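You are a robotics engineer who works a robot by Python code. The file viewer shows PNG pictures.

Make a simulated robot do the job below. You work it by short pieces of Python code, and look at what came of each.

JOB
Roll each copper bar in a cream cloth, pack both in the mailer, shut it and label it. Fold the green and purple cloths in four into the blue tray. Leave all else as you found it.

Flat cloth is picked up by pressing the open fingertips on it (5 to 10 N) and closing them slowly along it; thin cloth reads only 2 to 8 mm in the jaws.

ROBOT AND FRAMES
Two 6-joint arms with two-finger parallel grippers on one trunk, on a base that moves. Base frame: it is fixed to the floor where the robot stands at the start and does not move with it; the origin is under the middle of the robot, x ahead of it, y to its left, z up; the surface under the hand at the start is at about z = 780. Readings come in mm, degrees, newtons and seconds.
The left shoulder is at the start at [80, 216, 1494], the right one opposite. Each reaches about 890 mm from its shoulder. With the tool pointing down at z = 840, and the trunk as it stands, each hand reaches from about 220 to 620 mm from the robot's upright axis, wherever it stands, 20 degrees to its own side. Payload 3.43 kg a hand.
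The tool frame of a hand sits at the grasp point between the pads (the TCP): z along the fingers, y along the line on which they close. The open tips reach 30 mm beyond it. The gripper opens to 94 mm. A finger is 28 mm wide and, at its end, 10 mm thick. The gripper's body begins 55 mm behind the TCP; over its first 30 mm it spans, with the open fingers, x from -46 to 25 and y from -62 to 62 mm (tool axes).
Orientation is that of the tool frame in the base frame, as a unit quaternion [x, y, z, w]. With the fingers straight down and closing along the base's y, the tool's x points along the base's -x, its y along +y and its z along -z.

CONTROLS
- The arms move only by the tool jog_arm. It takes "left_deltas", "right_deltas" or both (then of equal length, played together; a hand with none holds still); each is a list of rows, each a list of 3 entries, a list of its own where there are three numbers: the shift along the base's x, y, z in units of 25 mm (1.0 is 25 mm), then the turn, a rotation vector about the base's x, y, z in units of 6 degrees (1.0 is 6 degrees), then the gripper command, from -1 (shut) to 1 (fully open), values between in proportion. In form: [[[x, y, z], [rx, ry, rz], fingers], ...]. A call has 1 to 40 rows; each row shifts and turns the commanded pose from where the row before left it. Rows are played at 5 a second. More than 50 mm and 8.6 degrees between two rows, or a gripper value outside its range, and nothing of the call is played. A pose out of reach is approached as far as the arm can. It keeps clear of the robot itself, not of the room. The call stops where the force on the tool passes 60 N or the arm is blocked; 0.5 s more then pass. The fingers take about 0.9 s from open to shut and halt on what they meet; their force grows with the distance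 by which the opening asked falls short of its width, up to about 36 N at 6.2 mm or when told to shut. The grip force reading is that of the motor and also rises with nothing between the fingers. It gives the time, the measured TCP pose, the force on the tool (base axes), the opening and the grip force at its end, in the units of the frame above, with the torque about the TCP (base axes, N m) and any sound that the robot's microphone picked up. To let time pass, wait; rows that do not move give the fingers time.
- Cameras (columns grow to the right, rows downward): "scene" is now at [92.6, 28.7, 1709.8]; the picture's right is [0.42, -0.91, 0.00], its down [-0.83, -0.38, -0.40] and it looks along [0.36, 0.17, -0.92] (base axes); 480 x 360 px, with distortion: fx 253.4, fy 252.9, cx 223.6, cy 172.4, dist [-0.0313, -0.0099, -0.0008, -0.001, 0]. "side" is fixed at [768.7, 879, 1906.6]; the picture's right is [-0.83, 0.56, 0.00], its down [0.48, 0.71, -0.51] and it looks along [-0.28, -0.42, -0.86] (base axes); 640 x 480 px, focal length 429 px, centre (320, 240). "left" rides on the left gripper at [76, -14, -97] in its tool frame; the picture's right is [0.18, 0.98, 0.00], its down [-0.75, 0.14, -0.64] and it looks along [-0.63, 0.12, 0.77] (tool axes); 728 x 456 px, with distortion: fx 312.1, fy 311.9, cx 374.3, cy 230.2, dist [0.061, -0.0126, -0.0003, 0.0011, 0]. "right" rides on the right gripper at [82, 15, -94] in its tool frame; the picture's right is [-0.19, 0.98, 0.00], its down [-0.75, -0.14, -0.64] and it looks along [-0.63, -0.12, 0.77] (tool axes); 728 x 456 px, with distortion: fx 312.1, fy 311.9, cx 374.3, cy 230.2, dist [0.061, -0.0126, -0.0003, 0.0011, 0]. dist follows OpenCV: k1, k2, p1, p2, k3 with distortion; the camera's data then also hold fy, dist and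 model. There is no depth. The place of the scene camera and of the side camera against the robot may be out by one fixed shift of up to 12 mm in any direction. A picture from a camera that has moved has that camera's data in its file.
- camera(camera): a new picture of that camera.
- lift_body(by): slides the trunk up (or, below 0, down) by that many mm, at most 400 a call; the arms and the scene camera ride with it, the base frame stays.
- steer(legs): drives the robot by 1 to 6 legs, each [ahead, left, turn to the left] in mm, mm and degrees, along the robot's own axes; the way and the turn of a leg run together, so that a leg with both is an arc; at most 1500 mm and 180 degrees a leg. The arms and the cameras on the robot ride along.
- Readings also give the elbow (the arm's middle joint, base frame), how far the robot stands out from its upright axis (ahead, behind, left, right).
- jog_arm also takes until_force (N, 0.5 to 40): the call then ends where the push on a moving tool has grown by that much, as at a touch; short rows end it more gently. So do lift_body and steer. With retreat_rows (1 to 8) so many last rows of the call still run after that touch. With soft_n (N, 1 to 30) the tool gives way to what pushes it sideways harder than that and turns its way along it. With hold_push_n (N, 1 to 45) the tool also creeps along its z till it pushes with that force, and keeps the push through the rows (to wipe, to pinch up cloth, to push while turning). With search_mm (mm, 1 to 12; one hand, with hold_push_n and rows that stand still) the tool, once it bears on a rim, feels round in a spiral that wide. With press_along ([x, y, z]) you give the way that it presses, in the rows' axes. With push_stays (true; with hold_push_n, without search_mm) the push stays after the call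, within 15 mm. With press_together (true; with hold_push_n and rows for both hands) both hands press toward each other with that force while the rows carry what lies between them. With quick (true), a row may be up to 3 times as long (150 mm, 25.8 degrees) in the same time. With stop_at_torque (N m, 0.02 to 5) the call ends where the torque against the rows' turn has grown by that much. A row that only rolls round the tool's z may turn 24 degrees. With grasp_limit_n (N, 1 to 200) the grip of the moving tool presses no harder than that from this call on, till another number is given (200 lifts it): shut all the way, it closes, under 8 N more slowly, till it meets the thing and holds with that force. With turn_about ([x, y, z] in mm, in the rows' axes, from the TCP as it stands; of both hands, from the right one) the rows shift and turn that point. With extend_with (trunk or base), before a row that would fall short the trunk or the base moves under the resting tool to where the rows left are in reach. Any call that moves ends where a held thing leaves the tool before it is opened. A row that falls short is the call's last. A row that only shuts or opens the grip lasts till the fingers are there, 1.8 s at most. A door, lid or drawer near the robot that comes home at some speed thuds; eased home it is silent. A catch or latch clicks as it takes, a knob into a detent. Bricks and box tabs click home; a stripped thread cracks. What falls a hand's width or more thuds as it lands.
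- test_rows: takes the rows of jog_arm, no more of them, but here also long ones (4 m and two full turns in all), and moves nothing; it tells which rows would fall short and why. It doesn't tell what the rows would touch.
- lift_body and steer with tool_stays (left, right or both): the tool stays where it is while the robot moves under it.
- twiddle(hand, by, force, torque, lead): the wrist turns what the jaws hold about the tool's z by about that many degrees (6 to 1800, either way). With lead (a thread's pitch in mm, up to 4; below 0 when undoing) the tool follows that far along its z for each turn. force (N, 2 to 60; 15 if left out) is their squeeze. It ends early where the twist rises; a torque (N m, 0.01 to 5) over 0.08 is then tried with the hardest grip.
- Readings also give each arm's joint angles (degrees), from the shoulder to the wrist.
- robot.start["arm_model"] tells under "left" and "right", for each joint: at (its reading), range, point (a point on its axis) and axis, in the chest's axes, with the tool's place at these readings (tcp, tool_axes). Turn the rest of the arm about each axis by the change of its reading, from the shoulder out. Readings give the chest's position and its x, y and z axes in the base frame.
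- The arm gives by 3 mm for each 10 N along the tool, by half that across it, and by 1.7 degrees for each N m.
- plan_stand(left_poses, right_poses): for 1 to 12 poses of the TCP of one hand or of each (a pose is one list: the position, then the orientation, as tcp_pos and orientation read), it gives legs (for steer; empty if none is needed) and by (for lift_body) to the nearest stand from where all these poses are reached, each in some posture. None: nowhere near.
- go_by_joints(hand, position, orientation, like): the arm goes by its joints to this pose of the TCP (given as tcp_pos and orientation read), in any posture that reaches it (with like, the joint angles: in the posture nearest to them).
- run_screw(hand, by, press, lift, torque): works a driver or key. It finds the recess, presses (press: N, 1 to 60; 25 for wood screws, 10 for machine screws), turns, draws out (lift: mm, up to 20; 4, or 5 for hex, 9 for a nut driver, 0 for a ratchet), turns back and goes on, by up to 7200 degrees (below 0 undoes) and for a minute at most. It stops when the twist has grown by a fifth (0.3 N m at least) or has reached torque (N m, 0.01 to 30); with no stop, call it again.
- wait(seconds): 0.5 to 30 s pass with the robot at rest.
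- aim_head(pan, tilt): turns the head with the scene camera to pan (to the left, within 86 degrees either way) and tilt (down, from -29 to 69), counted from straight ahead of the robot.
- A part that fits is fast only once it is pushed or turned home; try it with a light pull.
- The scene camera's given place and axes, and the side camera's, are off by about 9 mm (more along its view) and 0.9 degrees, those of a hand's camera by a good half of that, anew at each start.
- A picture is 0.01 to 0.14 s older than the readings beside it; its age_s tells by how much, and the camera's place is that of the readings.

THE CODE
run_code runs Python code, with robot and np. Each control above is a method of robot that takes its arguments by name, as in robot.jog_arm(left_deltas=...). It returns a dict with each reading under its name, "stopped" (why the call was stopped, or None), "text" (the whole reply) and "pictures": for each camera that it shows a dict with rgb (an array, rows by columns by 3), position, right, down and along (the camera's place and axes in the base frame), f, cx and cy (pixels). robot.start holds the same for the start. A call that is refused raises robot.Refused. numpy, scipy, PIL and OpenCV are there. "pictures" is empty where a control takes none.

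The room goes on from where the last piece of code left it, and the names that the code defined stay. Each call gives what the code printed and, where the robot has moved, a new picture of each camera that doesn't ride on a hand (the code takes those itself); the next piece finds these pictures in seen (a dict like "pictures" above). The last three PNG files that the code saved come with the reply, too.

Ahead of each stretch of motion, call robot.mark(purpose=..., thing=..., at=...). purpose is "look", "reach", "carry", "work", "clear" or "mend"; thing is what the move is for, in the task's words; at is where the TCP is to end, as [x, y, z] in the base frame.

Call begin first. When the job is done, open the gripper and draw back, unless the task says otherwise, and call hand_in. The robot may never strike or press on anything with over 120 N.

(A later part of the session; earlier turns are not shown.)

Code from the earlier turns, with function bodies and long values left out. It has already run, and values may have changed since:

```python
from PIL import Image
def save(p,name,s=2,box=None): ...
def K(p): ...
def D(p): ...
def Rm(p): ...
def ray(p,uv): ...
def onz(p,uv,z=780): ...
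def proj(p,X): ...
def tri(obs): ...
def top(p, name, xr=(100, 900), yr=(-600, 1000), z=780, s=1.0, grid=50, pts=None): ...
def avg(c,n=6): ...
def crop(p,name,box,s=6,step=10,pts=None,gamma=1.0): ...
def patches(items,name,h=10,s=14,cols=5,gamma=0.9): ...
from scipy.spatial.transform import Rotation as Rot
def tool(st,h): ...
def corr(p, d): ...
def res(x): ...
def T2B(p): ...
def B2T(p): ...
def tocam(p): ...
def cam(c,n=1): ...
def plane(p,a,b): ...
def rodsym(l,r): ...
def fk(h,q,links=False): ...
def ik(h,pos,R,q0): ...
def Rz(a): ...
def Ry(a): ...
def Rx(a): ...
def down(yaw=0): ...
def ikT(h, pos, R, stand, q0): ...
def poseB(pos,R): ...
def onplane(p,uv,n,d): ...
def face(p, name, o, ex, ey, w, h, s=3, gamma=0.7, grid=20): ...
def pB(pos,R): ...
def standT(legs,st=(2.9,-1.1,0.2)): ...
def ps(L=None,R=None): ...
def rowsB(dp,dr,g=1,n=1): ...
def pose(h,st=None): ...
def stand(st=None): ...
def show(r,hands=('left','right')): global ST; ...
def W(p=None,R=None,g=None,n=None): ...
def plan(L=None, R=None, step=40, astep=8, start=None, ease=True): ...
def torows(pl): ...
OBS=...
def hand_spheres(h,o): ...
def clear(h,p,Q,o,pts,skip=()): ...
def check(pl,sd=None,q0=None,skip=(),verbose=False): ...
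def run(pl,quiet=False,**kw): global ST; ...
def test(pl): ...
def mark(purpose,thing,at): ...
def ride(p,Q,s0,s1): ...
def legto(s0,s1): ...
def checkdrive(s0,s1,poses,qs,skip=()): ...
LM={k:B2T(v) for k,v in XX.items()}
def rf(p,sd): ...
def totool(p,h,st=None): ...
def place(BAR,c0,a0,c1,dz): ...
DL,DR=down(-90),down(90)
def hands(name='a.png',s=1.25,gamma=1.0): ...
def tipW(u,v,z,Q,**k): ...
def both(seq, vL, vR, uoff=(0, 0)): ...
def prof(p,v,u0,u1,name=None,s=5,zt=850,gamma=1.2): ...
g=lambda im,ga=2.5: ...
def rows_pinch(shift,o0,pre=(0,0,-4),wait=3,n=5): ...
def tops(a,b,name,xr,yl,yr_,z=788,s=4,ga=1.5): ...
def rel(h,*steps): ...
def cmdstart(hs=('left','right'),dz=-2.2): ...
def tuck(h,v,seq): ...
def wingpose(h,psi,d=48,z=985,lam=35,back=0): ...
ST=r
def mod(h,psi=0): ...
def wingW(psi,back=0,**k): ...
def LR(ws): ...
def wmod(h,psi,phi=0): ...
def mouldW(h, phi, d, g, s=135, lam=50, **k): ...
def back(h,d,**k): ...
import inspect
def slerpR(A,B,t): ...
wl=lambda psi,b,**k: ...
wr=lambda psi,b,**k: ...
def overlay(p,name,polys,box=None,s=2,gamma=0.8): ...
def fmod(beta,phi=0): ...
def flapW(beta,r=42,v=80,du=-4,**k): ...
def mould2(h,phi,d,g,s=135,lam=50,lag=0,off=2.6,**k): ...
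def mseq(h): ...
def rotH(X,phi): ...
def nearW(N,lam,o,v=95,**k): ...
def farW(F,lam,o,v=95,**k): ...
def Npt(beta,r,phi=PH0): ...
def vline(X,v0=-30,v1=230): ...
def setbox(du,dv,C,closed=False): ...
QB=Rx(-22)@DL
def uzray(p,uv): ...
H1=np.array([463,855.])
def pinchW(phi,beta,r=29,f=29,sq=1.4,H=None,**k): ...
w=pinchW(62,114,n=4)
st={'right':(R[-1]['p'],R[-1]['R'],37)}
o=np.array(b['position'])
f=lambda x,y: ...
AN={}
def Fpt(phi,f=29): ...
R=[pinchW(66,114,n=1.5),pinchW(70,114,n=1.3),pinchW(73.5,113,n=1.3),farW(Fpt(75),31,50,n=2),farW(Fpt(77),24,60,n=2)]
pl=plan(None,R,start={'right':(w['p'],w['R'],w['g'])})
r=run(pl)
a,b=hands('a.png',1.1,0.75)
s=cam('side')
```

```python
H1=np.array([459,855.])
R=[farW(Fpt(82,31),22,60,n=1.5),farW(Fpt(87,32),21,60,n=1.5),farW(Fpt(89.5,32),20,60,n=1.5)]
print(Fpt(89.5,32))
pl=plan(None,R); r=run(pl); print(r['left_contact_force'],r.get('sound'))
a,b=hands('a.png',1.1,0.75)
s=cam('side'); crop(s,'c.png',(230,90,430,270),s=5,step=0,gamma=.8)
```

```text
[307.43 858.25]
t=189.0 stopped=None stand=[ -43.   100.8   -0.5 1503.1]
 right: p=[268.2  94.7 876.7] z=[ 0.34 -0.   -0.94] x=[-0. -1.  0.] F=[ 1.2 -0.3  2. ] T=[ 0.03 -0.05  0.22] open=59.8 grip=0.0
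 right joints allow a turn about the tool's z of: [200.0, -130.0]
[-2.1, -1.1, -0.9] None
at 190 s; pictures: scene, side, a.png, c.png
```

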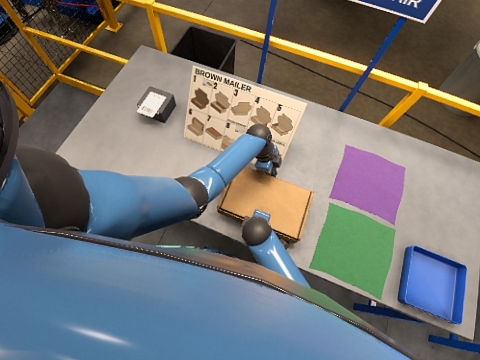

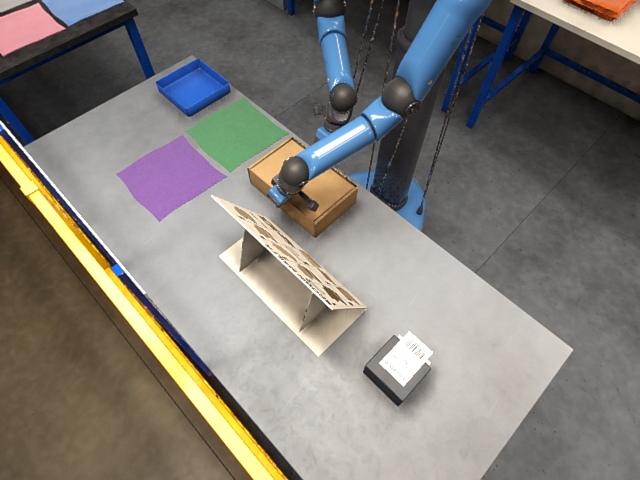

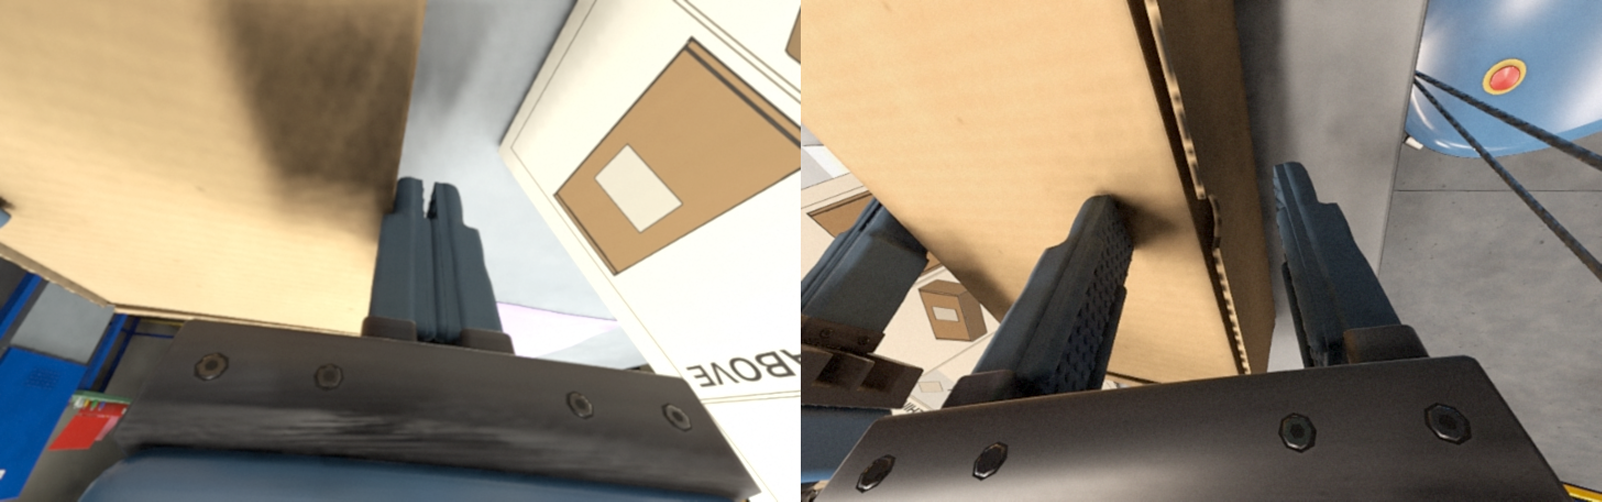

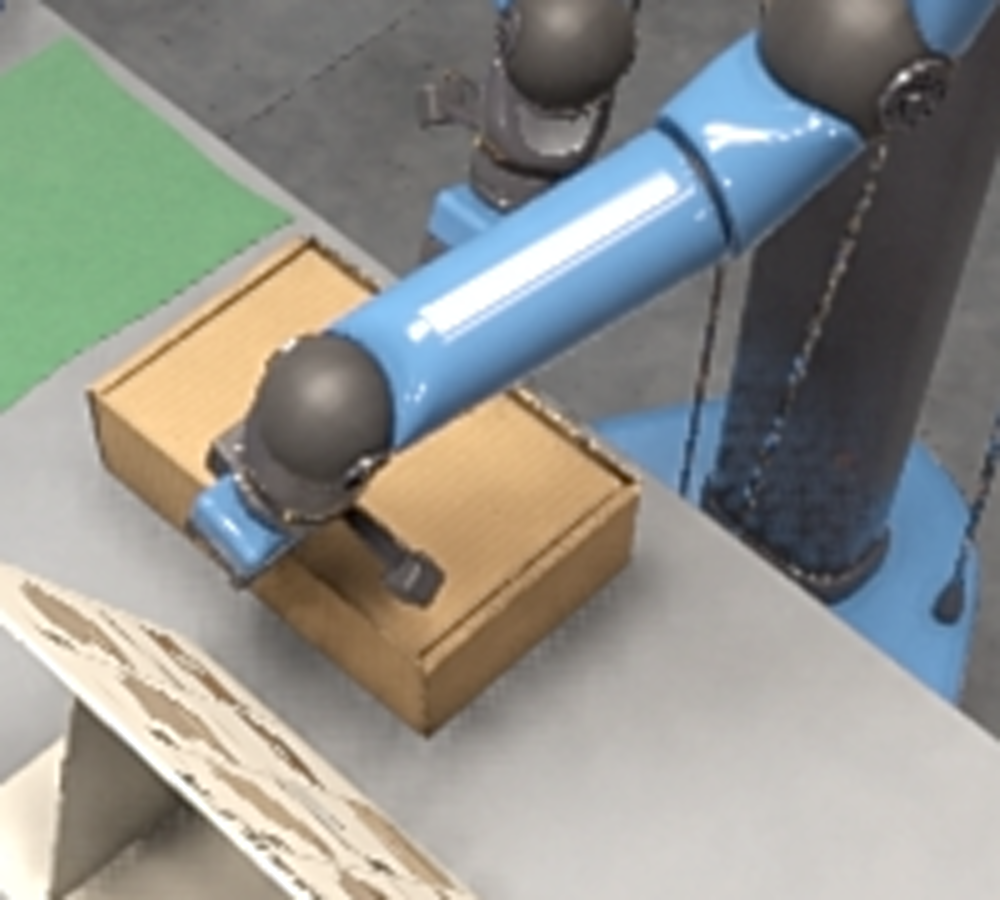

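```python
pl=plan(None,rel('right',((0,0,-6),dict(n=4))),ease=False); r=run(pl,until_force=6); print(r['text'][-400:])
a,b=hands('a.png',1.1,0.75)
```

```text
t=192.5 stopped=stopped in row 4 (right hand): the force on the tool changed by as much as was asked; the commanded pose now lies on the row's line, as far along as the tool got stand=[ -42.8  100.9   -0.5 1503. ]
 right: p=[268.1  94.6 875.5] z=[ 0.35 -0.   -0.94] x=[-0. -1.  0.] F=[1.4 0.4 1.4] T=[-0.11  0.08 -0.09] open=59.8 grip=0.0
 right joints allow a turn about the tool's z of: [200.0, -130.0]
 stopped in row 4 (right hand): the force on the tool changed by as much as was asked; the commanded pose now lies on the row's line, as far along as the tool got
 5.0]
robot x, y, heading: [-61.8, 91.7, 10.3]
stands out: [560.0, 400.0, 350.0, 340.0]
chest position: [-61.0, 91.1, 1503.0]
chest axes: [[0.9839, 0.1789, 0.0], [-0.1789, 0.9839, 0.0001], [0.0, -0.0001, 1.0]]
head pan, tilt: [24.6, 66.6]
stopped in row 4 (right hand): the force on the tool changed by as much as was asked; the commanded pose now lies on the row's line, as far along as the tool got
at 192 s; pictures: scene, side, a.png
```

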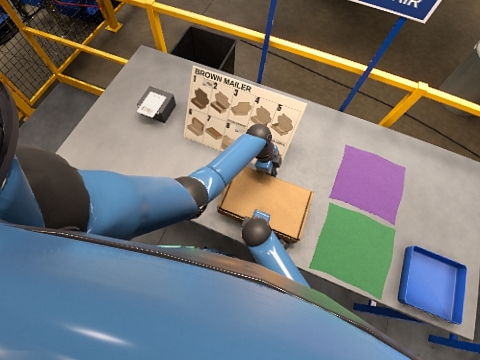

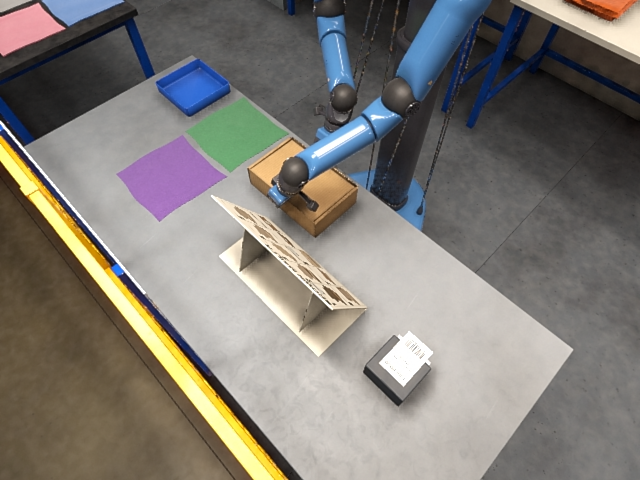

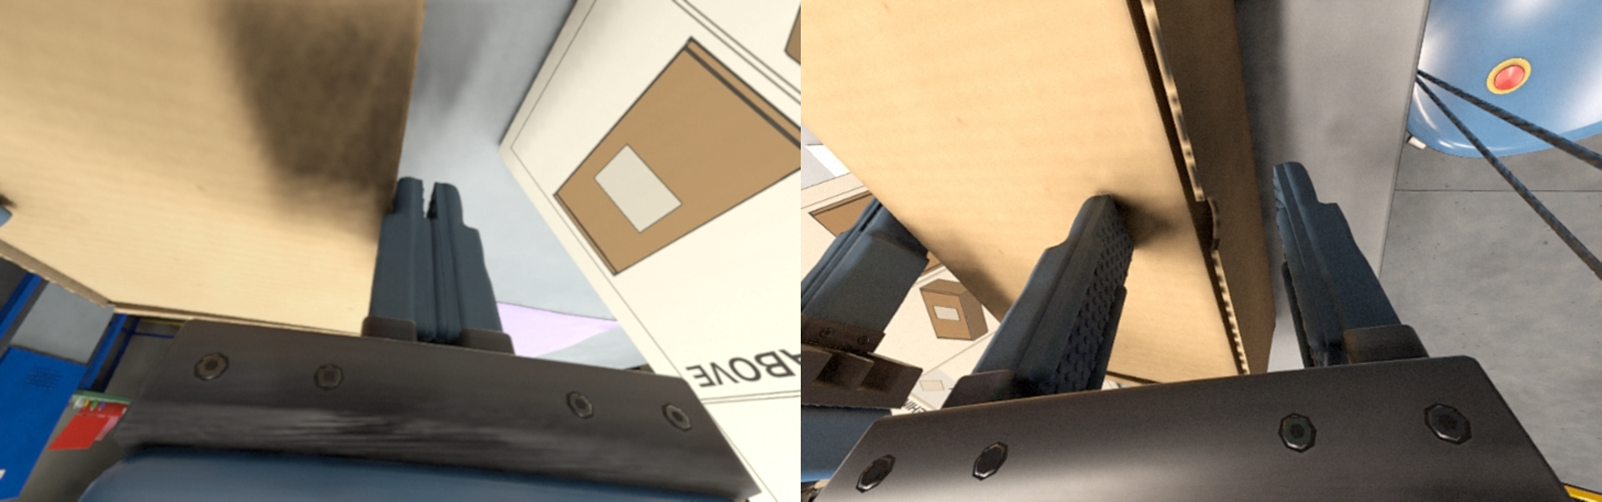

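```python
def bp(w): return list(map(float,T2B(w['p'])))+list(map(float,Rot.from_matrix(Rz(10.8)@w['R']).as_quat()))
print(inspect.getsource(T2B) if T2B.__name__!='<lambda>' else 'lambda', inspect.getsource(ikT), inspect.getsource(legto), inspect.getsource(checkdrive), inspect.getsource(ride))
def labQ(yaw,pitch): return Ry(pitch)@Rz(yaw)@Ry(-90)@DL
for yaw in (0,-20,-35):
    Ls=[tipW(470,675,856,labQ(yaw,3)),tipW(526,675,854.5,labQ(yaw,3)),tipW(327,74,930,labQ(yaw,10)),tipW(327,74,869,labQ(yaw,13)),tipW(295,74,875,labQ(yaw,13))]
    Rs=[tipW(400,74,857,DR),tipW(320,74,857,DR)]
    r=robot.plan_stand(left_poses=[bp(x) for x in Ls],right_poses=[bp(x) for x in Rs]); print(yaw,{k:r.get(k) for k in ('legs','by')},r['text'][:300])
```

```text
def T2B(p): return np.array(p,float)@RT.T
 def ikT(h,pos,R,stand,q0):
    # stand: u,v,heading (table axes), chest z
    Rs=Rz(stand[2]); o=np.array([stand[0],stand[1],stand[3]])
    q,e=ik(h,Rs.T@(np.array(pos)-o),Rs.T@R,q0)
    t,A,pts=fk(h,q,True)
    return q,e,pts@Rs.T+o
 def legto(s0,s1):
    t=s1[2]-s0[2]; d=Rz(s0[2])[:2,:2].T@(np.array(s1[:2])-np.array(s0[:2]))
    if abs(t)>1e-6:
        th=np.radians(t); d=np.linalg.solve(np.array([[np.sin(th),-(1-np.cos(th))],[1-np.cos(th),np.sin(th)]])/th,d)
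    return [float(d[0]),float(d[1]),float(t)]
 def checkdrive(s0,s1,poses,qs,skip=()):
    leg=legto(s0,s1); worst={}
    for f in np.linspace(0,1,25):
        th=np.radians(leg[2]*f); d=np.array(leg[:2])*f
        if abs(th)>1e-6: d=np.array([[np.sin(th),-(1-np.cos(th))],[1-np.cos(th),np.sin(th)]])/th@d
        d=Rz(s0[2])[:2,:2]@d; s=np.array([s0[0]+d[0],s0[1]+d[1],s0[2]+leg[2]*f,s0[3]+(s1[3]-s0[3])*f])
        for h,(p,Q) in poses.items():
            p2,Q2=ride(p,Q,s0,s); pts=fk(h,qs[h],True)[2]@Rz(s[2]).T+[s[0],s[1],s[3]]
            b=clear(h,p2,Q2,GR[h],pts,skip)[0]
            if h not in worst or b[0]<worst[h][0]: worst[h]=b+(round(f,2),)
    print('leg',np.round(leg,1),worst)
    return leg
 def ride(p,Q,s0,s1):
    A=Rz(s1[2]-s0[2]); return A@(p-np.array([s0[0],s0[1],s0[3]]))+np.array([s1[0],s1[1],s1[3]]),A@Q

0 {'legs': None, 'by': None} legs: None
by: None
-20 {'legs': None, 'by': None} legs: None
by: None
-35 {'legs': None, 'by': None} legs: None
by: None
at 192 s; pictures: scene, side
```

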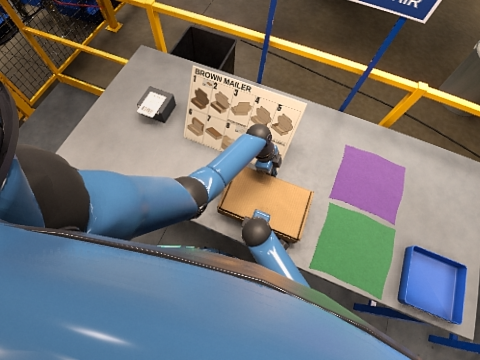

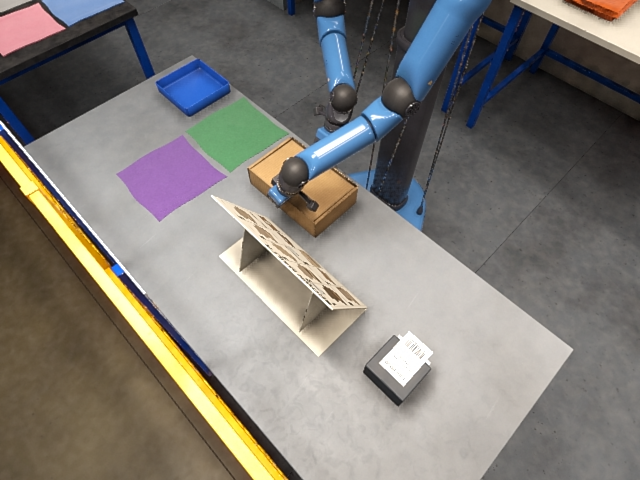

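```python
print(np.allclose(T2B([1,0,0]),Rz(10.8)@[1,0,0]))
print([j['range'] for j in robot.start['arm_model']['left']['joints']] if 'joints' in robot.start['arm_model']['left'] else robot.start['arm_model']['left'].keys())
for yaw in (0,-35):
    Ls=[tipW(470,675,856,labQ(yaw,3)),tipW(526,675,854.5,labQ(yaw,3)),tipW(327,74,930,labQ(yaw,10)),tipW(327,74,869,labQ(yaw,13)),tipW(295,74,875,labQ(yaw,13))]
    for nm,sub in (('pick',Ls[:2]),('place',Ls[2:]),('all',Ls)):
        r=robot.plan_stand(left_poses=[bp(x) for x in sub]); print(yaw,nm,r.get('legs'),r.get('by'))
def bestik(h,w,sd,seeds=None):
    best=None
    for q0 in seeds or [[0,0,0,80,0,-80,-90],[20,0,0,80,60,-60,-120],[-20,0,0,80,-60,-60,-30],[-30,0,0,60,0,20,-90],[-30,0,0,60,90,-40,-170],[-30,0,0,60,-90,-40,0]]:
        q,e,pts=ikT(h,w['p'],w['R'],sd,q0)
        if best is None or e<best[1]-.3: best=(q,e,pts)
    return best
for sd in ([-42.8,101,-.5,1350],[-180,220,-.5,1330],[-200,250,-.5,1350]):
    for yaw in (0,-35):
        for w_ in (tipW(526,675,854.5,labQ(yaw,3)),tipW(327,74,869,labQ(yaw,13))):
            q,e,pts=bestik('left',w_,sd); print(sd,yaw,q.round(0),round(e,1),'elbow',pts[3].round(0),'wrist',pts[5].round(0))
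```

```text
True
dict_keys(['at', 'range', 'point', 'axis', 'slides', 'tcp', 'tool_axes'])
0 pick [] -300.0
0 place [[-75.0, -150.0, 0.0]] -100.0
0 all [[-150.0, 0.0, 0.0]] -500.0
-35 pick [[75.0, 75.0, 0.0]] -400.0
-35 place [[0.0, -75.0, 0.0]] -100.0
-35 all [[-75.0, 150.0, 0.0], [0.0, 0.0, -15.0]] -400.0
[-42.8, 101, -0.5, 1350] 0 [ 55.  20.   0.  47. -78.  57. -25.] 0.0 elbow [ 131.  447. 1023.] wrist [291. 675. 867.]
[-42.8, 101, -0.5, 1350] 0 [-76. -16.   0. 100. -78. -75.   3.] 0.0 elbow [ 24. 377. 991.] wrist [ 98.  74. 922.]
[-42.8, 101, -0.5, 1350] -35 [ 59.  44.   0.  12. -95.  82. -32.] 48.2 elbow [ 182.  554. 1115.] wrist [308. 763. 909.]
[-42.8, 101, -0.5, 1350] -35 [ -46.  -31.    0.  108.   79.   11. -159.] 0.0 elbow [ -67.  428. 1020.] wrist [139. 209. 912.]
[-180, 220, -0.5, 1330] 0 [ 32.  22.   0.  48. -66.  35. -31.] 0.0 elbow [  47.  525. 1009.] wrist [291. 675. 867.]
[-180, 220, -0.5, 1330] 0 [-61.   9.   0.  77. -77. -61.  -3.] 0.0 elbow [-52. 350. 979.] wrist [ 98.  74. 922.]
[-180, 220, -0.5, 1330] -35 [ 41.  45.   0.  12. -85.  69. -31.] 38.3 elbow [ 118.  617. 1101.] wrist [307. 777. 899.]
[-180, 220, -0.5, 1330] -35 [-43.  -4.   0.  91. -45. -11. -36.] 0.0 elbow [-89. 426. 966.] wrist [139. 209. 912.]
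[-200, 250, -0.5, 1350] 0 [ 28.  26.   0.  38. -53.  35. -44.] 0.0 elbow [  53.  553. 1041.] wrist [291. 675. 867.]
[-200, 250, -0.5, 1350] 0 [-61.  17.   0.  63. -81. -60.   4.] 0.0 elbow [ -50.  342. 1014.] wrist [ 98.  74. 922.]
[-200, 250, -0.5, 1350] -35 [ 37.  44.   0.  12. -83.  64. -32.] 46.0 elbow [ 105.  629. 1114.] wrist [302. 773. 907.]
[-200, 250, -0.5, 1350] -35 [-44.   3.   0.  80. -70. -10. -11.] 0.0 elbow [-81. 427. 990.] wrist [139. 209. 912.]
at 192 s; pictures: scene, side
```

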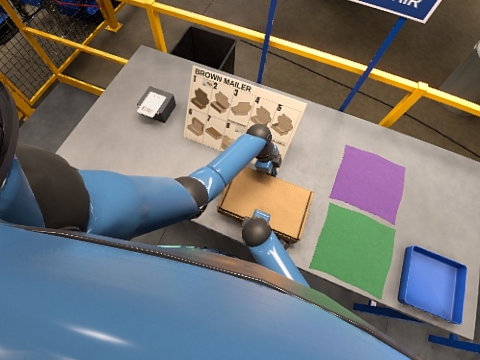

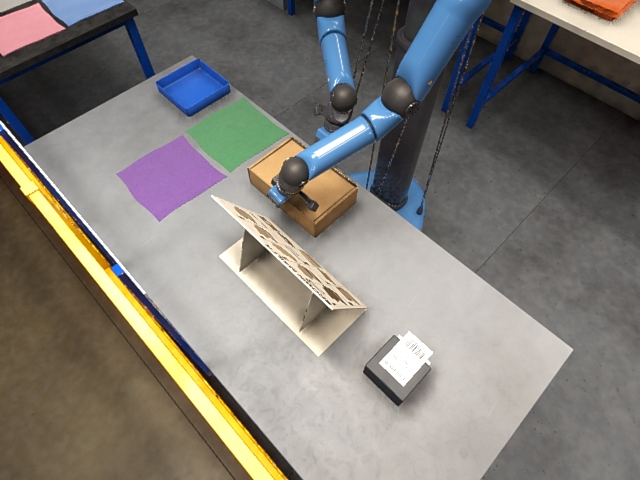

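```python
print(robot.start['arm_model']['left']['range'])
def labQ(yaw,pitch): return Ry(pitch)@Rz(yaw)@Ry(-90)@DR
def ik1(h,w,sd,q0):
    q,e,pts=ikT(h,w['p'],w['R'],sd,q0); return 'q %s e %.1f elbow %s wrist %s'%(q.round(0).tolist(),e,pts[3].round(0).tolist(),pts[5].round(0).tolist())
for zt in (1370,1340):
    print('pick',zt,ik1('left',tipW(526,675,854.5,labQ(0,3)),[-42.8,101,-.5,zt],[50,15,0,55,105,-55,-25]))
    for sd in ([-40,-260,0,zt],[-40,-180,0,zt],[-100,-200,0,zt]):
        print(sd,'place',ik1('left',tipW(327,74,869,labQ(0,13)),sd,[30,-20,0,90,105,-55,-25]))
        for lean in (0,25):
            print('   press',lean,ik1('right',tipW(400,74,857,Rx(lean)@DR),sd,[-40,30,0,50,0,-70,-50]))
```

```text
[[-107.0, 107.0], [-66.0, 124.0], [0.0, 0.0], [2.0, 147.0], [-164.0, 164.0], [-115.0, 115.0], [-172.0, 172.0]]
pick 1370 q [55.0, 24.0, 0.0, 37.0, 106.0, -58.0, -33.0] e 0.0 elbow [142.0, 463.0, 1053.0] wrist [291.0, 675.0, 867.0]
[-40, -260, 0, 1370] place q [64.0, -32.0, 0.0, 107.0, 84.0, -62.0, -11.0] e 0.0 elbow [-32.0, -191.0, 1045.0] wrist [98.0, 74.0, 922.0]
   press 0 q [-57.0, 61.0, 0.0, 12.0, 0.0, -69.0, -33.0] e 21.9 elbow [223.0, -196.0, 1225.0] wrist [384.0, 49.0, 1098.0]
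   press 25 q [-51.0, 40.0, 0.0, 49.0, 16.0, -69.0, -42.0] e 0.0 elbow [202.0, -272.0, 1115.0] wrist [400.0, -25.0, 1070.0]
[-40, -180, 0, 1370] place q [34.0, -41.0, 0.0, 110.0, 100.0, -33.0, -20.0] e 0.0 elbow [-137.0, -81.0, 1074.0] wrist [98.0, 74.0, 922.0]
   press 0 q [-53.0, 43.0, 0.0, 47.0, 0.0, -90.0, -37.0] e 0.0 elbow [207.0, -178.0, 1131.0] wrist [400.0, 74.0, 1092.0]
   press 25 q [-46.0, 27.0, 0.0, 71.0, 17.0, -80.0, -45.0] e 0.0 elbow [177.0, -254.0, 1064.0] wrist [400.0, -25.0, 1070.0]
[-100, -200, 0, 1370] place q [26.0, -32.0, 0.0, 107.0, 93.0, -26.0, -10.0] e 0.0 elbow [-167.0, -57.0, 1045.0] wrist [98.0, 74.0, 922.0]
   press 0 q [-49.0, 61.0, 0.0, 12.0, 0.0, -70.0, -41.0] e 13.8 elbow [197.0, -163.0, 1224.0] wrist [388.0, 60.0, 1096.0]
   press 25 q [-43.0, 39.0, 0.0, 50.0, 19.0, -72.0, -50.0] e 0.0 elbow [168.0, -241.0, 1112.0] wrist [400.0, -25.0, 1070.0]
pick 1340 q [55.0, 19.0, 0.0, 51.0, 100.0, -56.0, -22.0] e 0.0 elbow [127.0, 441.0, 1010.0] wrist [291.0, 675.0, 867.0]
[-40, -260, 0, 1340] place q [64.0, -34.0, 0.0, 113.0, 81.0, -62.0, -6.0] e 0.0 elbow [-36.0, -199.0, 1019.0] wrist [98.0, 74.0, 922.0]
   press 0 q [-57.0, 63.0, 0.0, 12.0, 0.0, -73.0, -33.0] e 13.5 elbow [226.0, -191.0, 1210.0] wrist [390.0, 58.0, 1095.0]
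   press 25 q [-51.0, 39.0, 0.0, 55.0, 16.0, -75.0, -40.0] e 0.0 elbow [201.0, -275.0, 1082.0] wrist [400.0, -25.0, 1070.0]
[-40, -180, 0, 1340] place q [34.0, -43.0, 0.0, 116.0, 93.0, -33.0, -12.0] e 0.0 elbow [-146.0, -87.0, 1052.0] wrist [98.0, 74.0, 922.0]
   press 0 q [-53.0, 43.0, 0.0, 53.0, 0.0, -96.0, -37.0] e 0.0 elbow [206.0, -180.0, 1098.0] wrist [400.0, 74.0, 1092.0]
   press 25 q [-46.0, 27.0, 0.0, 76.0, 17.0, -85.0, -43.0] e 0.0 elbow [178.0, -253.0, 1035.0] wrist [400.0, -25.0, 1070.0]
[-100, -200, 0, 1340] place q [26.0, -34.0, 0.0, 113.0, 83.0, -26.0, 1.0] e 0.0 elbow [-175.0, -61.0, 1019.0] wrist [98.0, 74.0, 922.0]
   press 0 q [-49.0, 63.0, 0.0, 12.0, 0.0, -74.0, -41.0] e 5.4 elbow [201.0, -158.0, 1209.0] wrist [395.0, 68.0, 1093.0]
   press 25 q [-43.0, 38.0, 0.0, 57.0, 18.0, -78.0, -48.0] e 0.0 elbow [166.0, -243.0, 1079.0] wrist [400.0, -25.0, 1070.0]
at 192 s; pictures: none, as the robot has not moved
```

```python
setbox(2,-5,None,closed=True)
sd=stand(); sd2=np.r_[sd[:3],1355]
qa=np.array(ST['left_joint angles']); Wp=W((430,640,905),labQ(0,25)); qb,e,_=ikT('left',Wp['p'],Wp['R'],sd,[50,15,0,55,105,-55,-25]); print(qb.round(0),e)
def fkT(h,q,sd):
    t,A=fk(h,q)[:2]; Rs=Rz(sd[2]); return Rs@t+[sd[0],sd[1],sd[3]],Rs@A
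Qm=[fkT('left',qa+(qb-qa)*t,sd)[1] for t in (.1,.35,.6,.82)]
L=[W((474,122,915),Qm[0]),W((462,240,945),Qm[1],g=20),W((448,390,945),Qm[2],g=36),W((436,540,928),Qm[3]),Wp]
R=[W(pose('right')[0]+[0,0,42]),W((330,20,940),Ry(-26)@DR,g=30),W((385,-50,935),Ry(-28)@DR,g=0)]
pl=plan(L,R); q=check(pl,verbose=True); test(pl)
for h,w_ in (('left',Wp),('right',R[-1])): print(h,ik1(h,w_,sd2,q[h]))
```

```text
[ 58.  12.   0.  54.  76. -52. -12.] 4.147234953469486e-12
0 left [471. 114. 870.] [-16.  19.   0.  58.  22. -71. -80.] 0.0 (-1, 'box', 'finger')
0 right [268.  95. 876.] [-53. -13.   0.  96. -17. -71. -34.] 0.0 (-2, 'box', 'finger')
1 left [472. 115. 881.] [-15.  17.   0.  61.  23. -73. -77.] 0.0 (2, 'box', 'finger')
1 right [268.  95. 886.] [-53. -13.   0.  99. -17. -73. -34.] 0.0 (9, 'box', 'finger')
2 left [474. 118. 904.] [-14.  15.   0.  68.  25. -76. -69.] 0.0 (13, 'box', 'finger')
2 right [268.  95. 908.] [-53. -14.   0. 103. -16. -77. -35.] 0.0 (27, 'box', 'finger')
3 left [474. 124. 917.] [-13.  13.   0.  73.  26. -76. -63.] 0.0 (26, 'box', 'finger')
3 right [268.  94. 919.] [-53. -14.   0. 105. -17. -79. -36.] 0.0 (32, 'box', 'finger')
4 left [473. 136. 926.] [-10.  11.   0.  77.  28. -76. -58.] 0.0 (35, 'box', 'finger')
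4 right [274.  88. 926.] [-52. -15.   0. 107. -17. -79. -37.] 0.0 (31, 'box', 'finger')
5 left [471. 155. 933.] [ -7.   8.   0.  80.  30. -77. -53.] 0.0 (43, 'box', 'finger')
5 right [284.  75. 931.] [-49. -16.   0. 108. -17. -78. -40.] 0.0 (32, 'box', 'finger')
6 left [468. 179. 939.] [ -3.   6.   0.  84.  32. -77. -49.] 0.0 (48, 'box', 'finger')
6 right [298.  59. 936.] [-44. -17.   0. 109. -17. -76. -44.] 0.0 (36, 'box', 'finger')
7 left [466. 205. 943.] [  1.   4.   0.  86.  34. -77. -46.] 0.0 (51, 'box', 'finger')
7 right [313.  41. 938.] [-40. -17.   0. 110. -16. -74. -49.] 0.0 (40, 'box', 'finger')
8 left [463. 231. 945.] [  5.   2.   0.  88.  36. -76. -43.] 0.0 (52, 'box', 'finger')
8 right [326.  25. 940.] [-35. -17.   0. 110. -15. -72. -53.] 0.0 (42, 'box', 'finger')
9 left [461. 255. 945.] [  9.   0.   0.  89.  39. -75. -40.] 0.0 (52, 'box', 'finger')
9 right [337.  11. 940.] [-31. -17.   0. 110. -14. -70. -57.] 0.0 (43, 'box', 'finger')
10 left [458. 280. 945.] [ 14.  -1.   0.  89.  41. -74. -38.] 0.0 (61, 'box', 'finger')
10 right [350.  -5. 939.] [-27. -17.   0. 109. -12. -69. -61.] 0.0 (44, 'box', 'finger')
11 left [456. 306. 945.] [ 18.  -2.   0.  89.  43. -73. -36.] 0.0 (72, 'box', 'finger')
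11 right [362. -21. 938.] [-22. -16.   0. 109. -11. -67. -66.] 0.0 (44, 'box', 'finger')
12 left [453. 333. 945.] [ 23.  -2.   0.  89.  46. -73. -34.] 0.0 (82, 'card3', 'finger')
12 right [374. -35. 936.] [-19. -16.   0. 108.  -9. -66. -70.] 0.0 (43, 'box', 'finger')
13 left [451. 361. 945.] [ 27.  -3.   0.  89.  48. -72. -31.] 0.0 (84, 'card3', 'finger')
13 right [382. -46. 935.] [-16. -15.   0. 107.  -8. -65. -73.] 0.0 (44, 'box', 'finger')
14 left [448. 389. 945.] [ 31.  -3.   0.  88.  49. -71. -28.] 0.0 (87, 'card3', 'finger')
14 right [385. -50. 935.] [-15. -15.   0. 107.  -7. -65. -74.] 0.0 (45, 'box', 'finger')
15 left [446. 419. 944.] [ 36.  -2.   0.  86.  52. -71. -26.] 0.0 (89, 'card2', 'finger')
15 right [385. -50. 935.] [-15. -15.   0. 107.  -7. -65. -74.] 0.0 (45, 'box', 'finger')
16 left [443. 450. 941.] [ 40.  -1.   0.  83.  55. -70. -25.] 0.0 (90, 'card2', 'finger')
16 right [385. -50. 935.] [-15. -15.   0. 107.  -7. -65. -74.] 0.0 (45, 'box', 'finger')
17 left [440. 481. 937.] [ 45.   0.   0.  80.  57. -68. -23.] 0.0 (91, 'card2', 'finger')
17 right [385. -50. 935.] [-15. -15.   0. 107.  -7. -65. -74.] 0.0 (45, 'box', 'finger')
18 left [438. 512. 933.] [ 48.   2.   0.  76.  59. -67. -21.] 0.0 (92, 'card2', 'finger')
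18 right [385. -50. 935.] [-15. -15.   0. 107.  -7. -65. -74.] 0.0 (45, 'box', 'finger')
19 left [436. 540. 928.] [ 51.   4.   0.  73.  62. -65. -18.] 0.0 (98, 'card3', 'finger')
19 right [385. -50. 935.] [-15. -15.   0. 107.  -7. -65. -74.] 0.0 (45, 'box', 'finger')
20 left [434. 567. 923.] [ 53.   6.   0.  69.  65. -62. -16.] 0.0 (82, 'label', 'finger')
20 right [385. -50. 935.] [-15. -15.   0. 107.  -7. -65. -74.] 0.0 (45, 'box', 'finger')
21 left [433. 592. 918.] [ 55.   7.   0.  64.  68. -59. -15.] 0.0 (68, 'label', 'finger')
21 right [385. -50. 935.] [-15. -15.   0. 107.  -7. -65. -74.] 0.0 (45, 'box', 'finger')
22 left [431. 616. 912.] [ 57.   9.   0.  59.  72. -56. -13.] 0.0 (61, 'label', 'finger')
22 right [385. -50. 935.] [-15. -15.   0. 107.  -7. -65. -74.] 0.0 (45, 'box', 'finger')
23 left [430. 633. 907.] [ 58.  11.   0.  56.  75. -53. -12.] 0.0 (60, 'label', 'finger')
23 right [385. -50. 935.] [-15. -15.   0. 107.  -7. -65. -74.] 0.0 (45, 'box', 'finger')
24 left [430. 640. 905.] [ 58.  12.   0.  54.  76. -52. -12.] 0.0 (60, 'label', 'finger')
24 right [385. -50. 935.] [-15. -15.   0. 107.  -7. -65. -74.] 0.0 (45, 'box', 'finger')
rows 24 clear {'left': (-1, 'box', 'finger', 0), 'right': (-2, 'box', 'finger', 0)} ik err {'left': 0, 'right': 0} jump {'left': 7, 'right': 5} hands apart (95, 2) q end {'left': [58.0, 12.0, 0.0, 54.0, 76.0, -52.0, -12.0], 'right': [-15.0, -15.0, 0.0, 107.0, -7.0, -65.0, -74.0]}
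every row is in reach
left q [58.0, 4.0, 0.0, 91.0, 58.0, -64.0, 21.0] e 0.0 elbow [73.0, 370.0, 997.0] wrist [244.0, 640.0, 992.0]
right q [-15.0, -11.0, 0.0, 130.0, -7.0, -92.0, -77.0] e 0.0 elbow [3.0, -124.0, 992.0] wrist [289.0, -50.0, 1116.0]
at 192 s; pictures: scene, side
```

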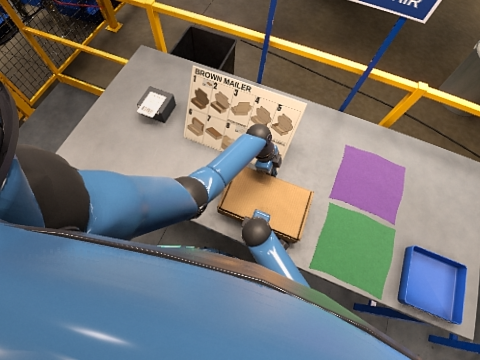

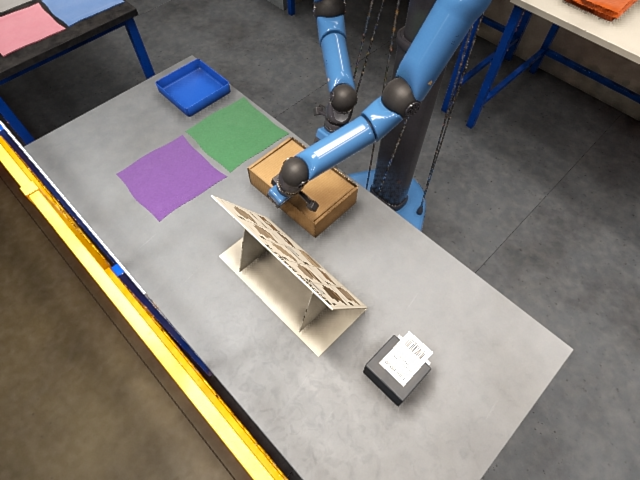

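```python
mark('clear','mailer',R[-1]['p'])
p0=plan([W(pose('left')[0]+[3,2,20],QB)],rel('right',((0,0,20),dict(n=2))),ease=False); r=run(p0)
a,b=hands('a.png',1.1,0.75)
```

```text
t=193.2 stopped=None stand=[ -43.1  101.    -0.5 1503.1]
 left: p=[473.9 116.7 889.6] z=[-0.   -0.37 -0.93] x=[-0.    0.93 -0.37] F=[ 0.8 -2.2 -1.6] T=[ 0.15  0.22 -0.02] open=3.2 grip=0.1
 right: p=[268.   94.8 895.7] z=[ 0.34 -0.01 -0.94] x=[-0.   -1.    0.01] F=[ 0.8  0.9 -1.6] T=[ 0.03 -0.11 -0.25] open=59.8 grip=0.1
 left joints allow a turn about the tool's z of: [90.0, -250.0]
 right joints allow a turn about the tool's z of: [200.0, -130.0]
at 193 s; pictures: scene, side, a.png
```

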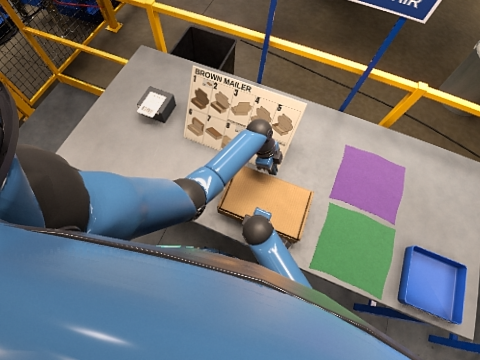

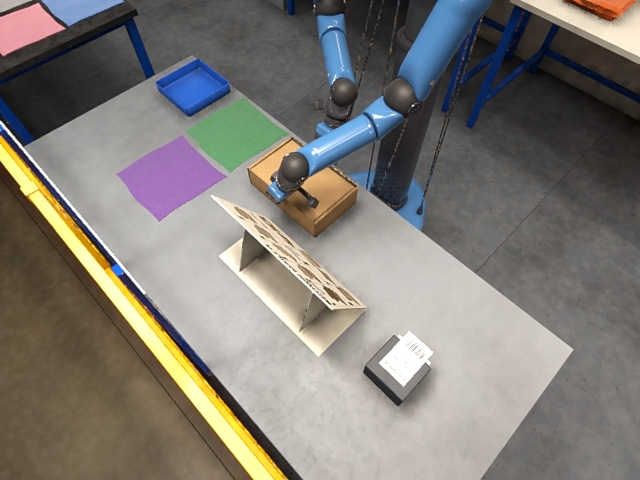

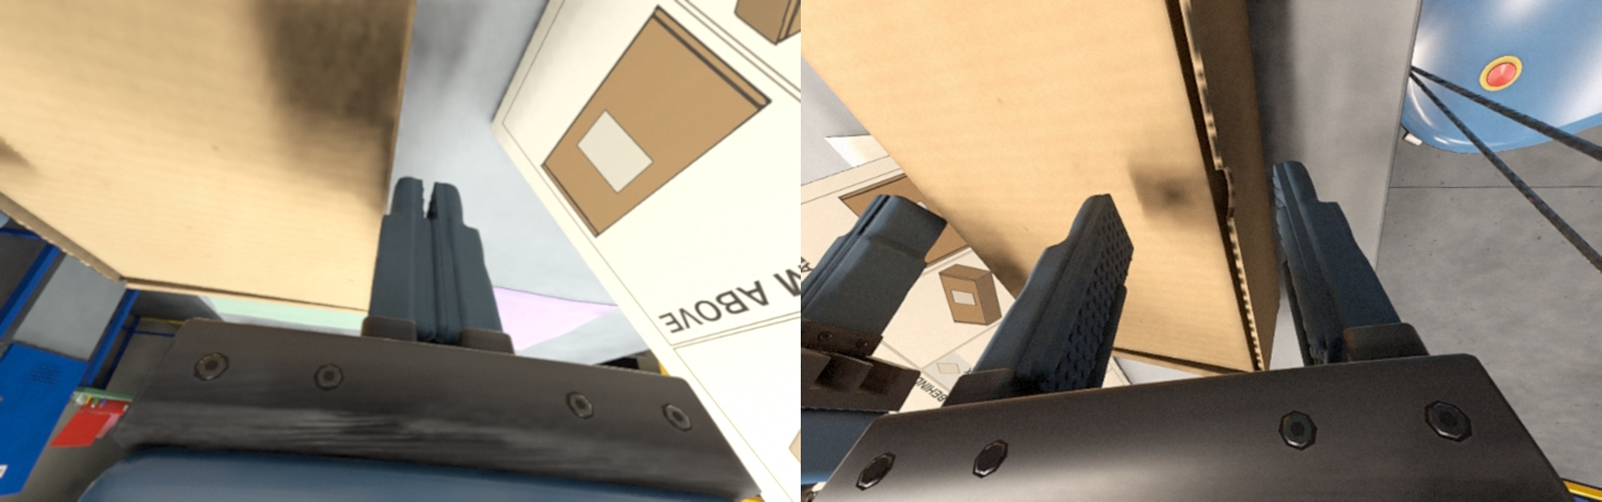

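```python
R=[W(pose('right')[0]+[2,-2,22]),W((330,20,940),Ry(-26)@DR,g=40),W((385,-50,935),Ry(-28)@DR,g=30)]
pl=plan(L,R); mark('reach','label',Wp['p']); r=run(pl)
if not r['stopped']:
    show(robot.lift_body(by=-148,tool_stays='both'))
a,b=hands('a.png',1.1,0.9)
```

```text
t=198.5 stopped=None stand=[ -42.8  100.8   -0.5 1503.1]
 left: p=[430.3 639.5 905.7] z=[ 0.9   0.   -0.43] x=[-0.   -1.   -0.01] F=[-0.3  2.7 -2.7] T=[-0.08 -0.4  -0.34] open=35.4 grip=0.0
 right: p=[385.8 -50.  934.7] z=[ 0.47  0.   -0.88] x=[-0.   -1.   -0.01] F=[ 0.4  1.9 -0.8] T=[-0.28  0.01 -0.32] open=30.2 grip=0.0
 left joints allow a turn about the tool's z of: [160.0, -180.0]
 right joints allow a turn about the tool's z of: [240.0, -90.0]
t=201.4 stopped=None stand=[ -42.7  101.1   -0.5 1355.1]
 left: p=[430.6 640.1 905.6] z=[ 0.9  -0.   -0.43] x=[-0.   -1.   -0.01] F=[-0.4  3.  -3.9] T=[-0.14 -0.49 -0.37] open=35.4 grip=0.0
 right: p=[385.4 -49.7 935. ] z=[ 0.47  0.   -0.88] x=[-0.   -1.   -0.01] F=[ 1.3  0.9 -1.4] T=[-0.21 -0.06 -0.2 ] open=30.2 grip=0.1
at 201 s; pictures: scene, side, a.png
```

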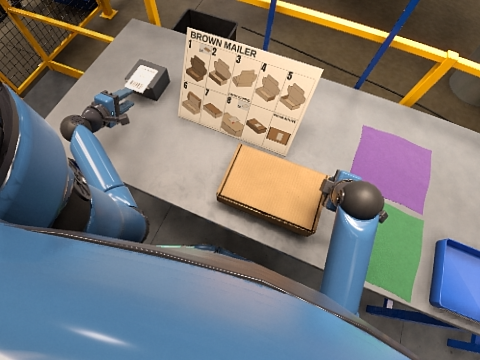

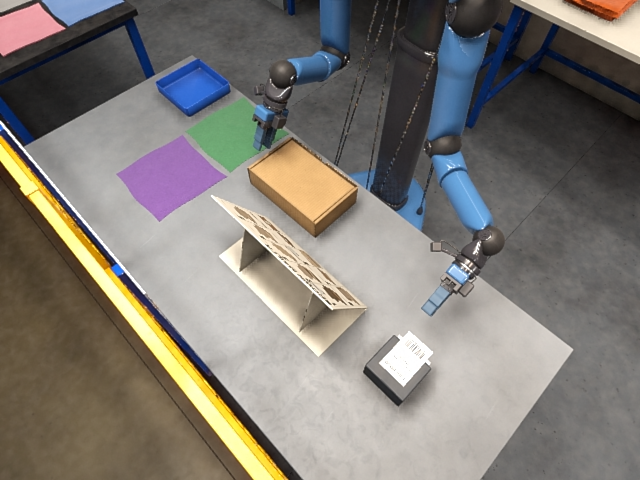

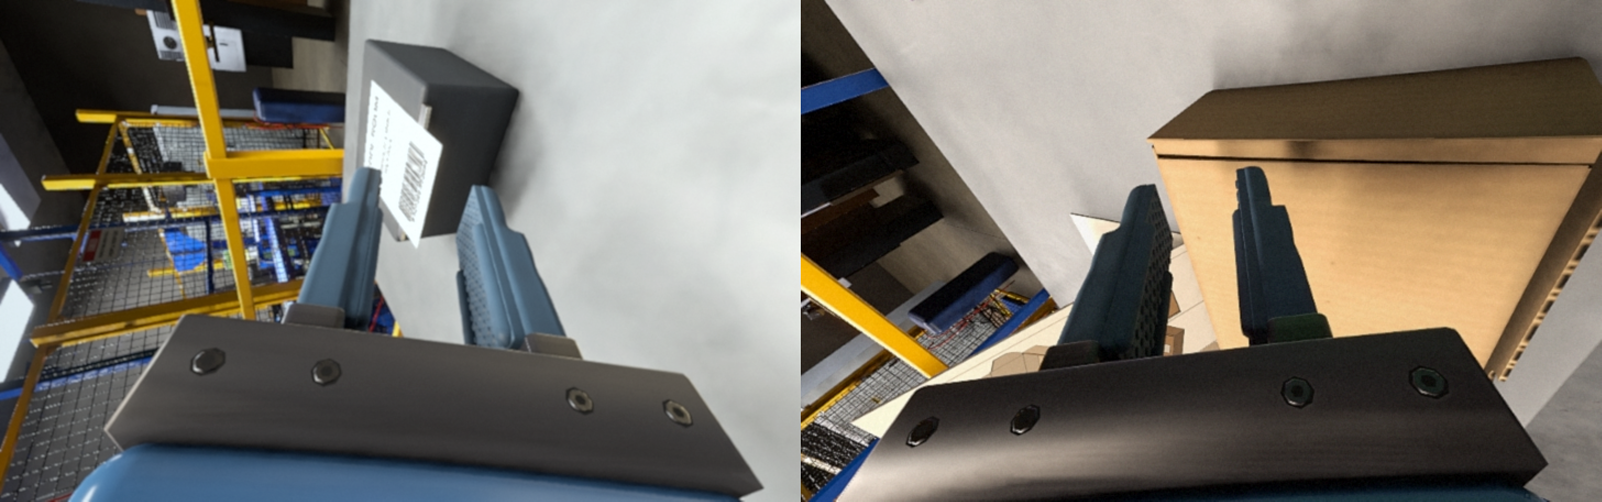

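```python
s=cam('side'); sc=cam('scene'); a0=a
crop(a,'a.png',(320,30,480,240),s=5,step=10,gamma=1.2,pts=proj(a,np.array([LM[k] for k in ('labNL','labNR','labFL','labFR')])))
crop(s,'b.png',(360,320,440,410),s=10,step=10,gamma=1.2,pts=proj(s,np.array([LM[k] for k in ('labNL','labNR','labFL','labFR')])))
im1=top(sc,None,(240,500),(-90,290),z=860,s=2.5,grid=20); im2=top(s,None,(240,500),(-90,290),z=860,s=2.5,grid=20)
Image.fromarray(np.vstack([im1,im2])).save('c.png')
```

```text
at 201 s; pictures: a.png, b.png, c.png
```

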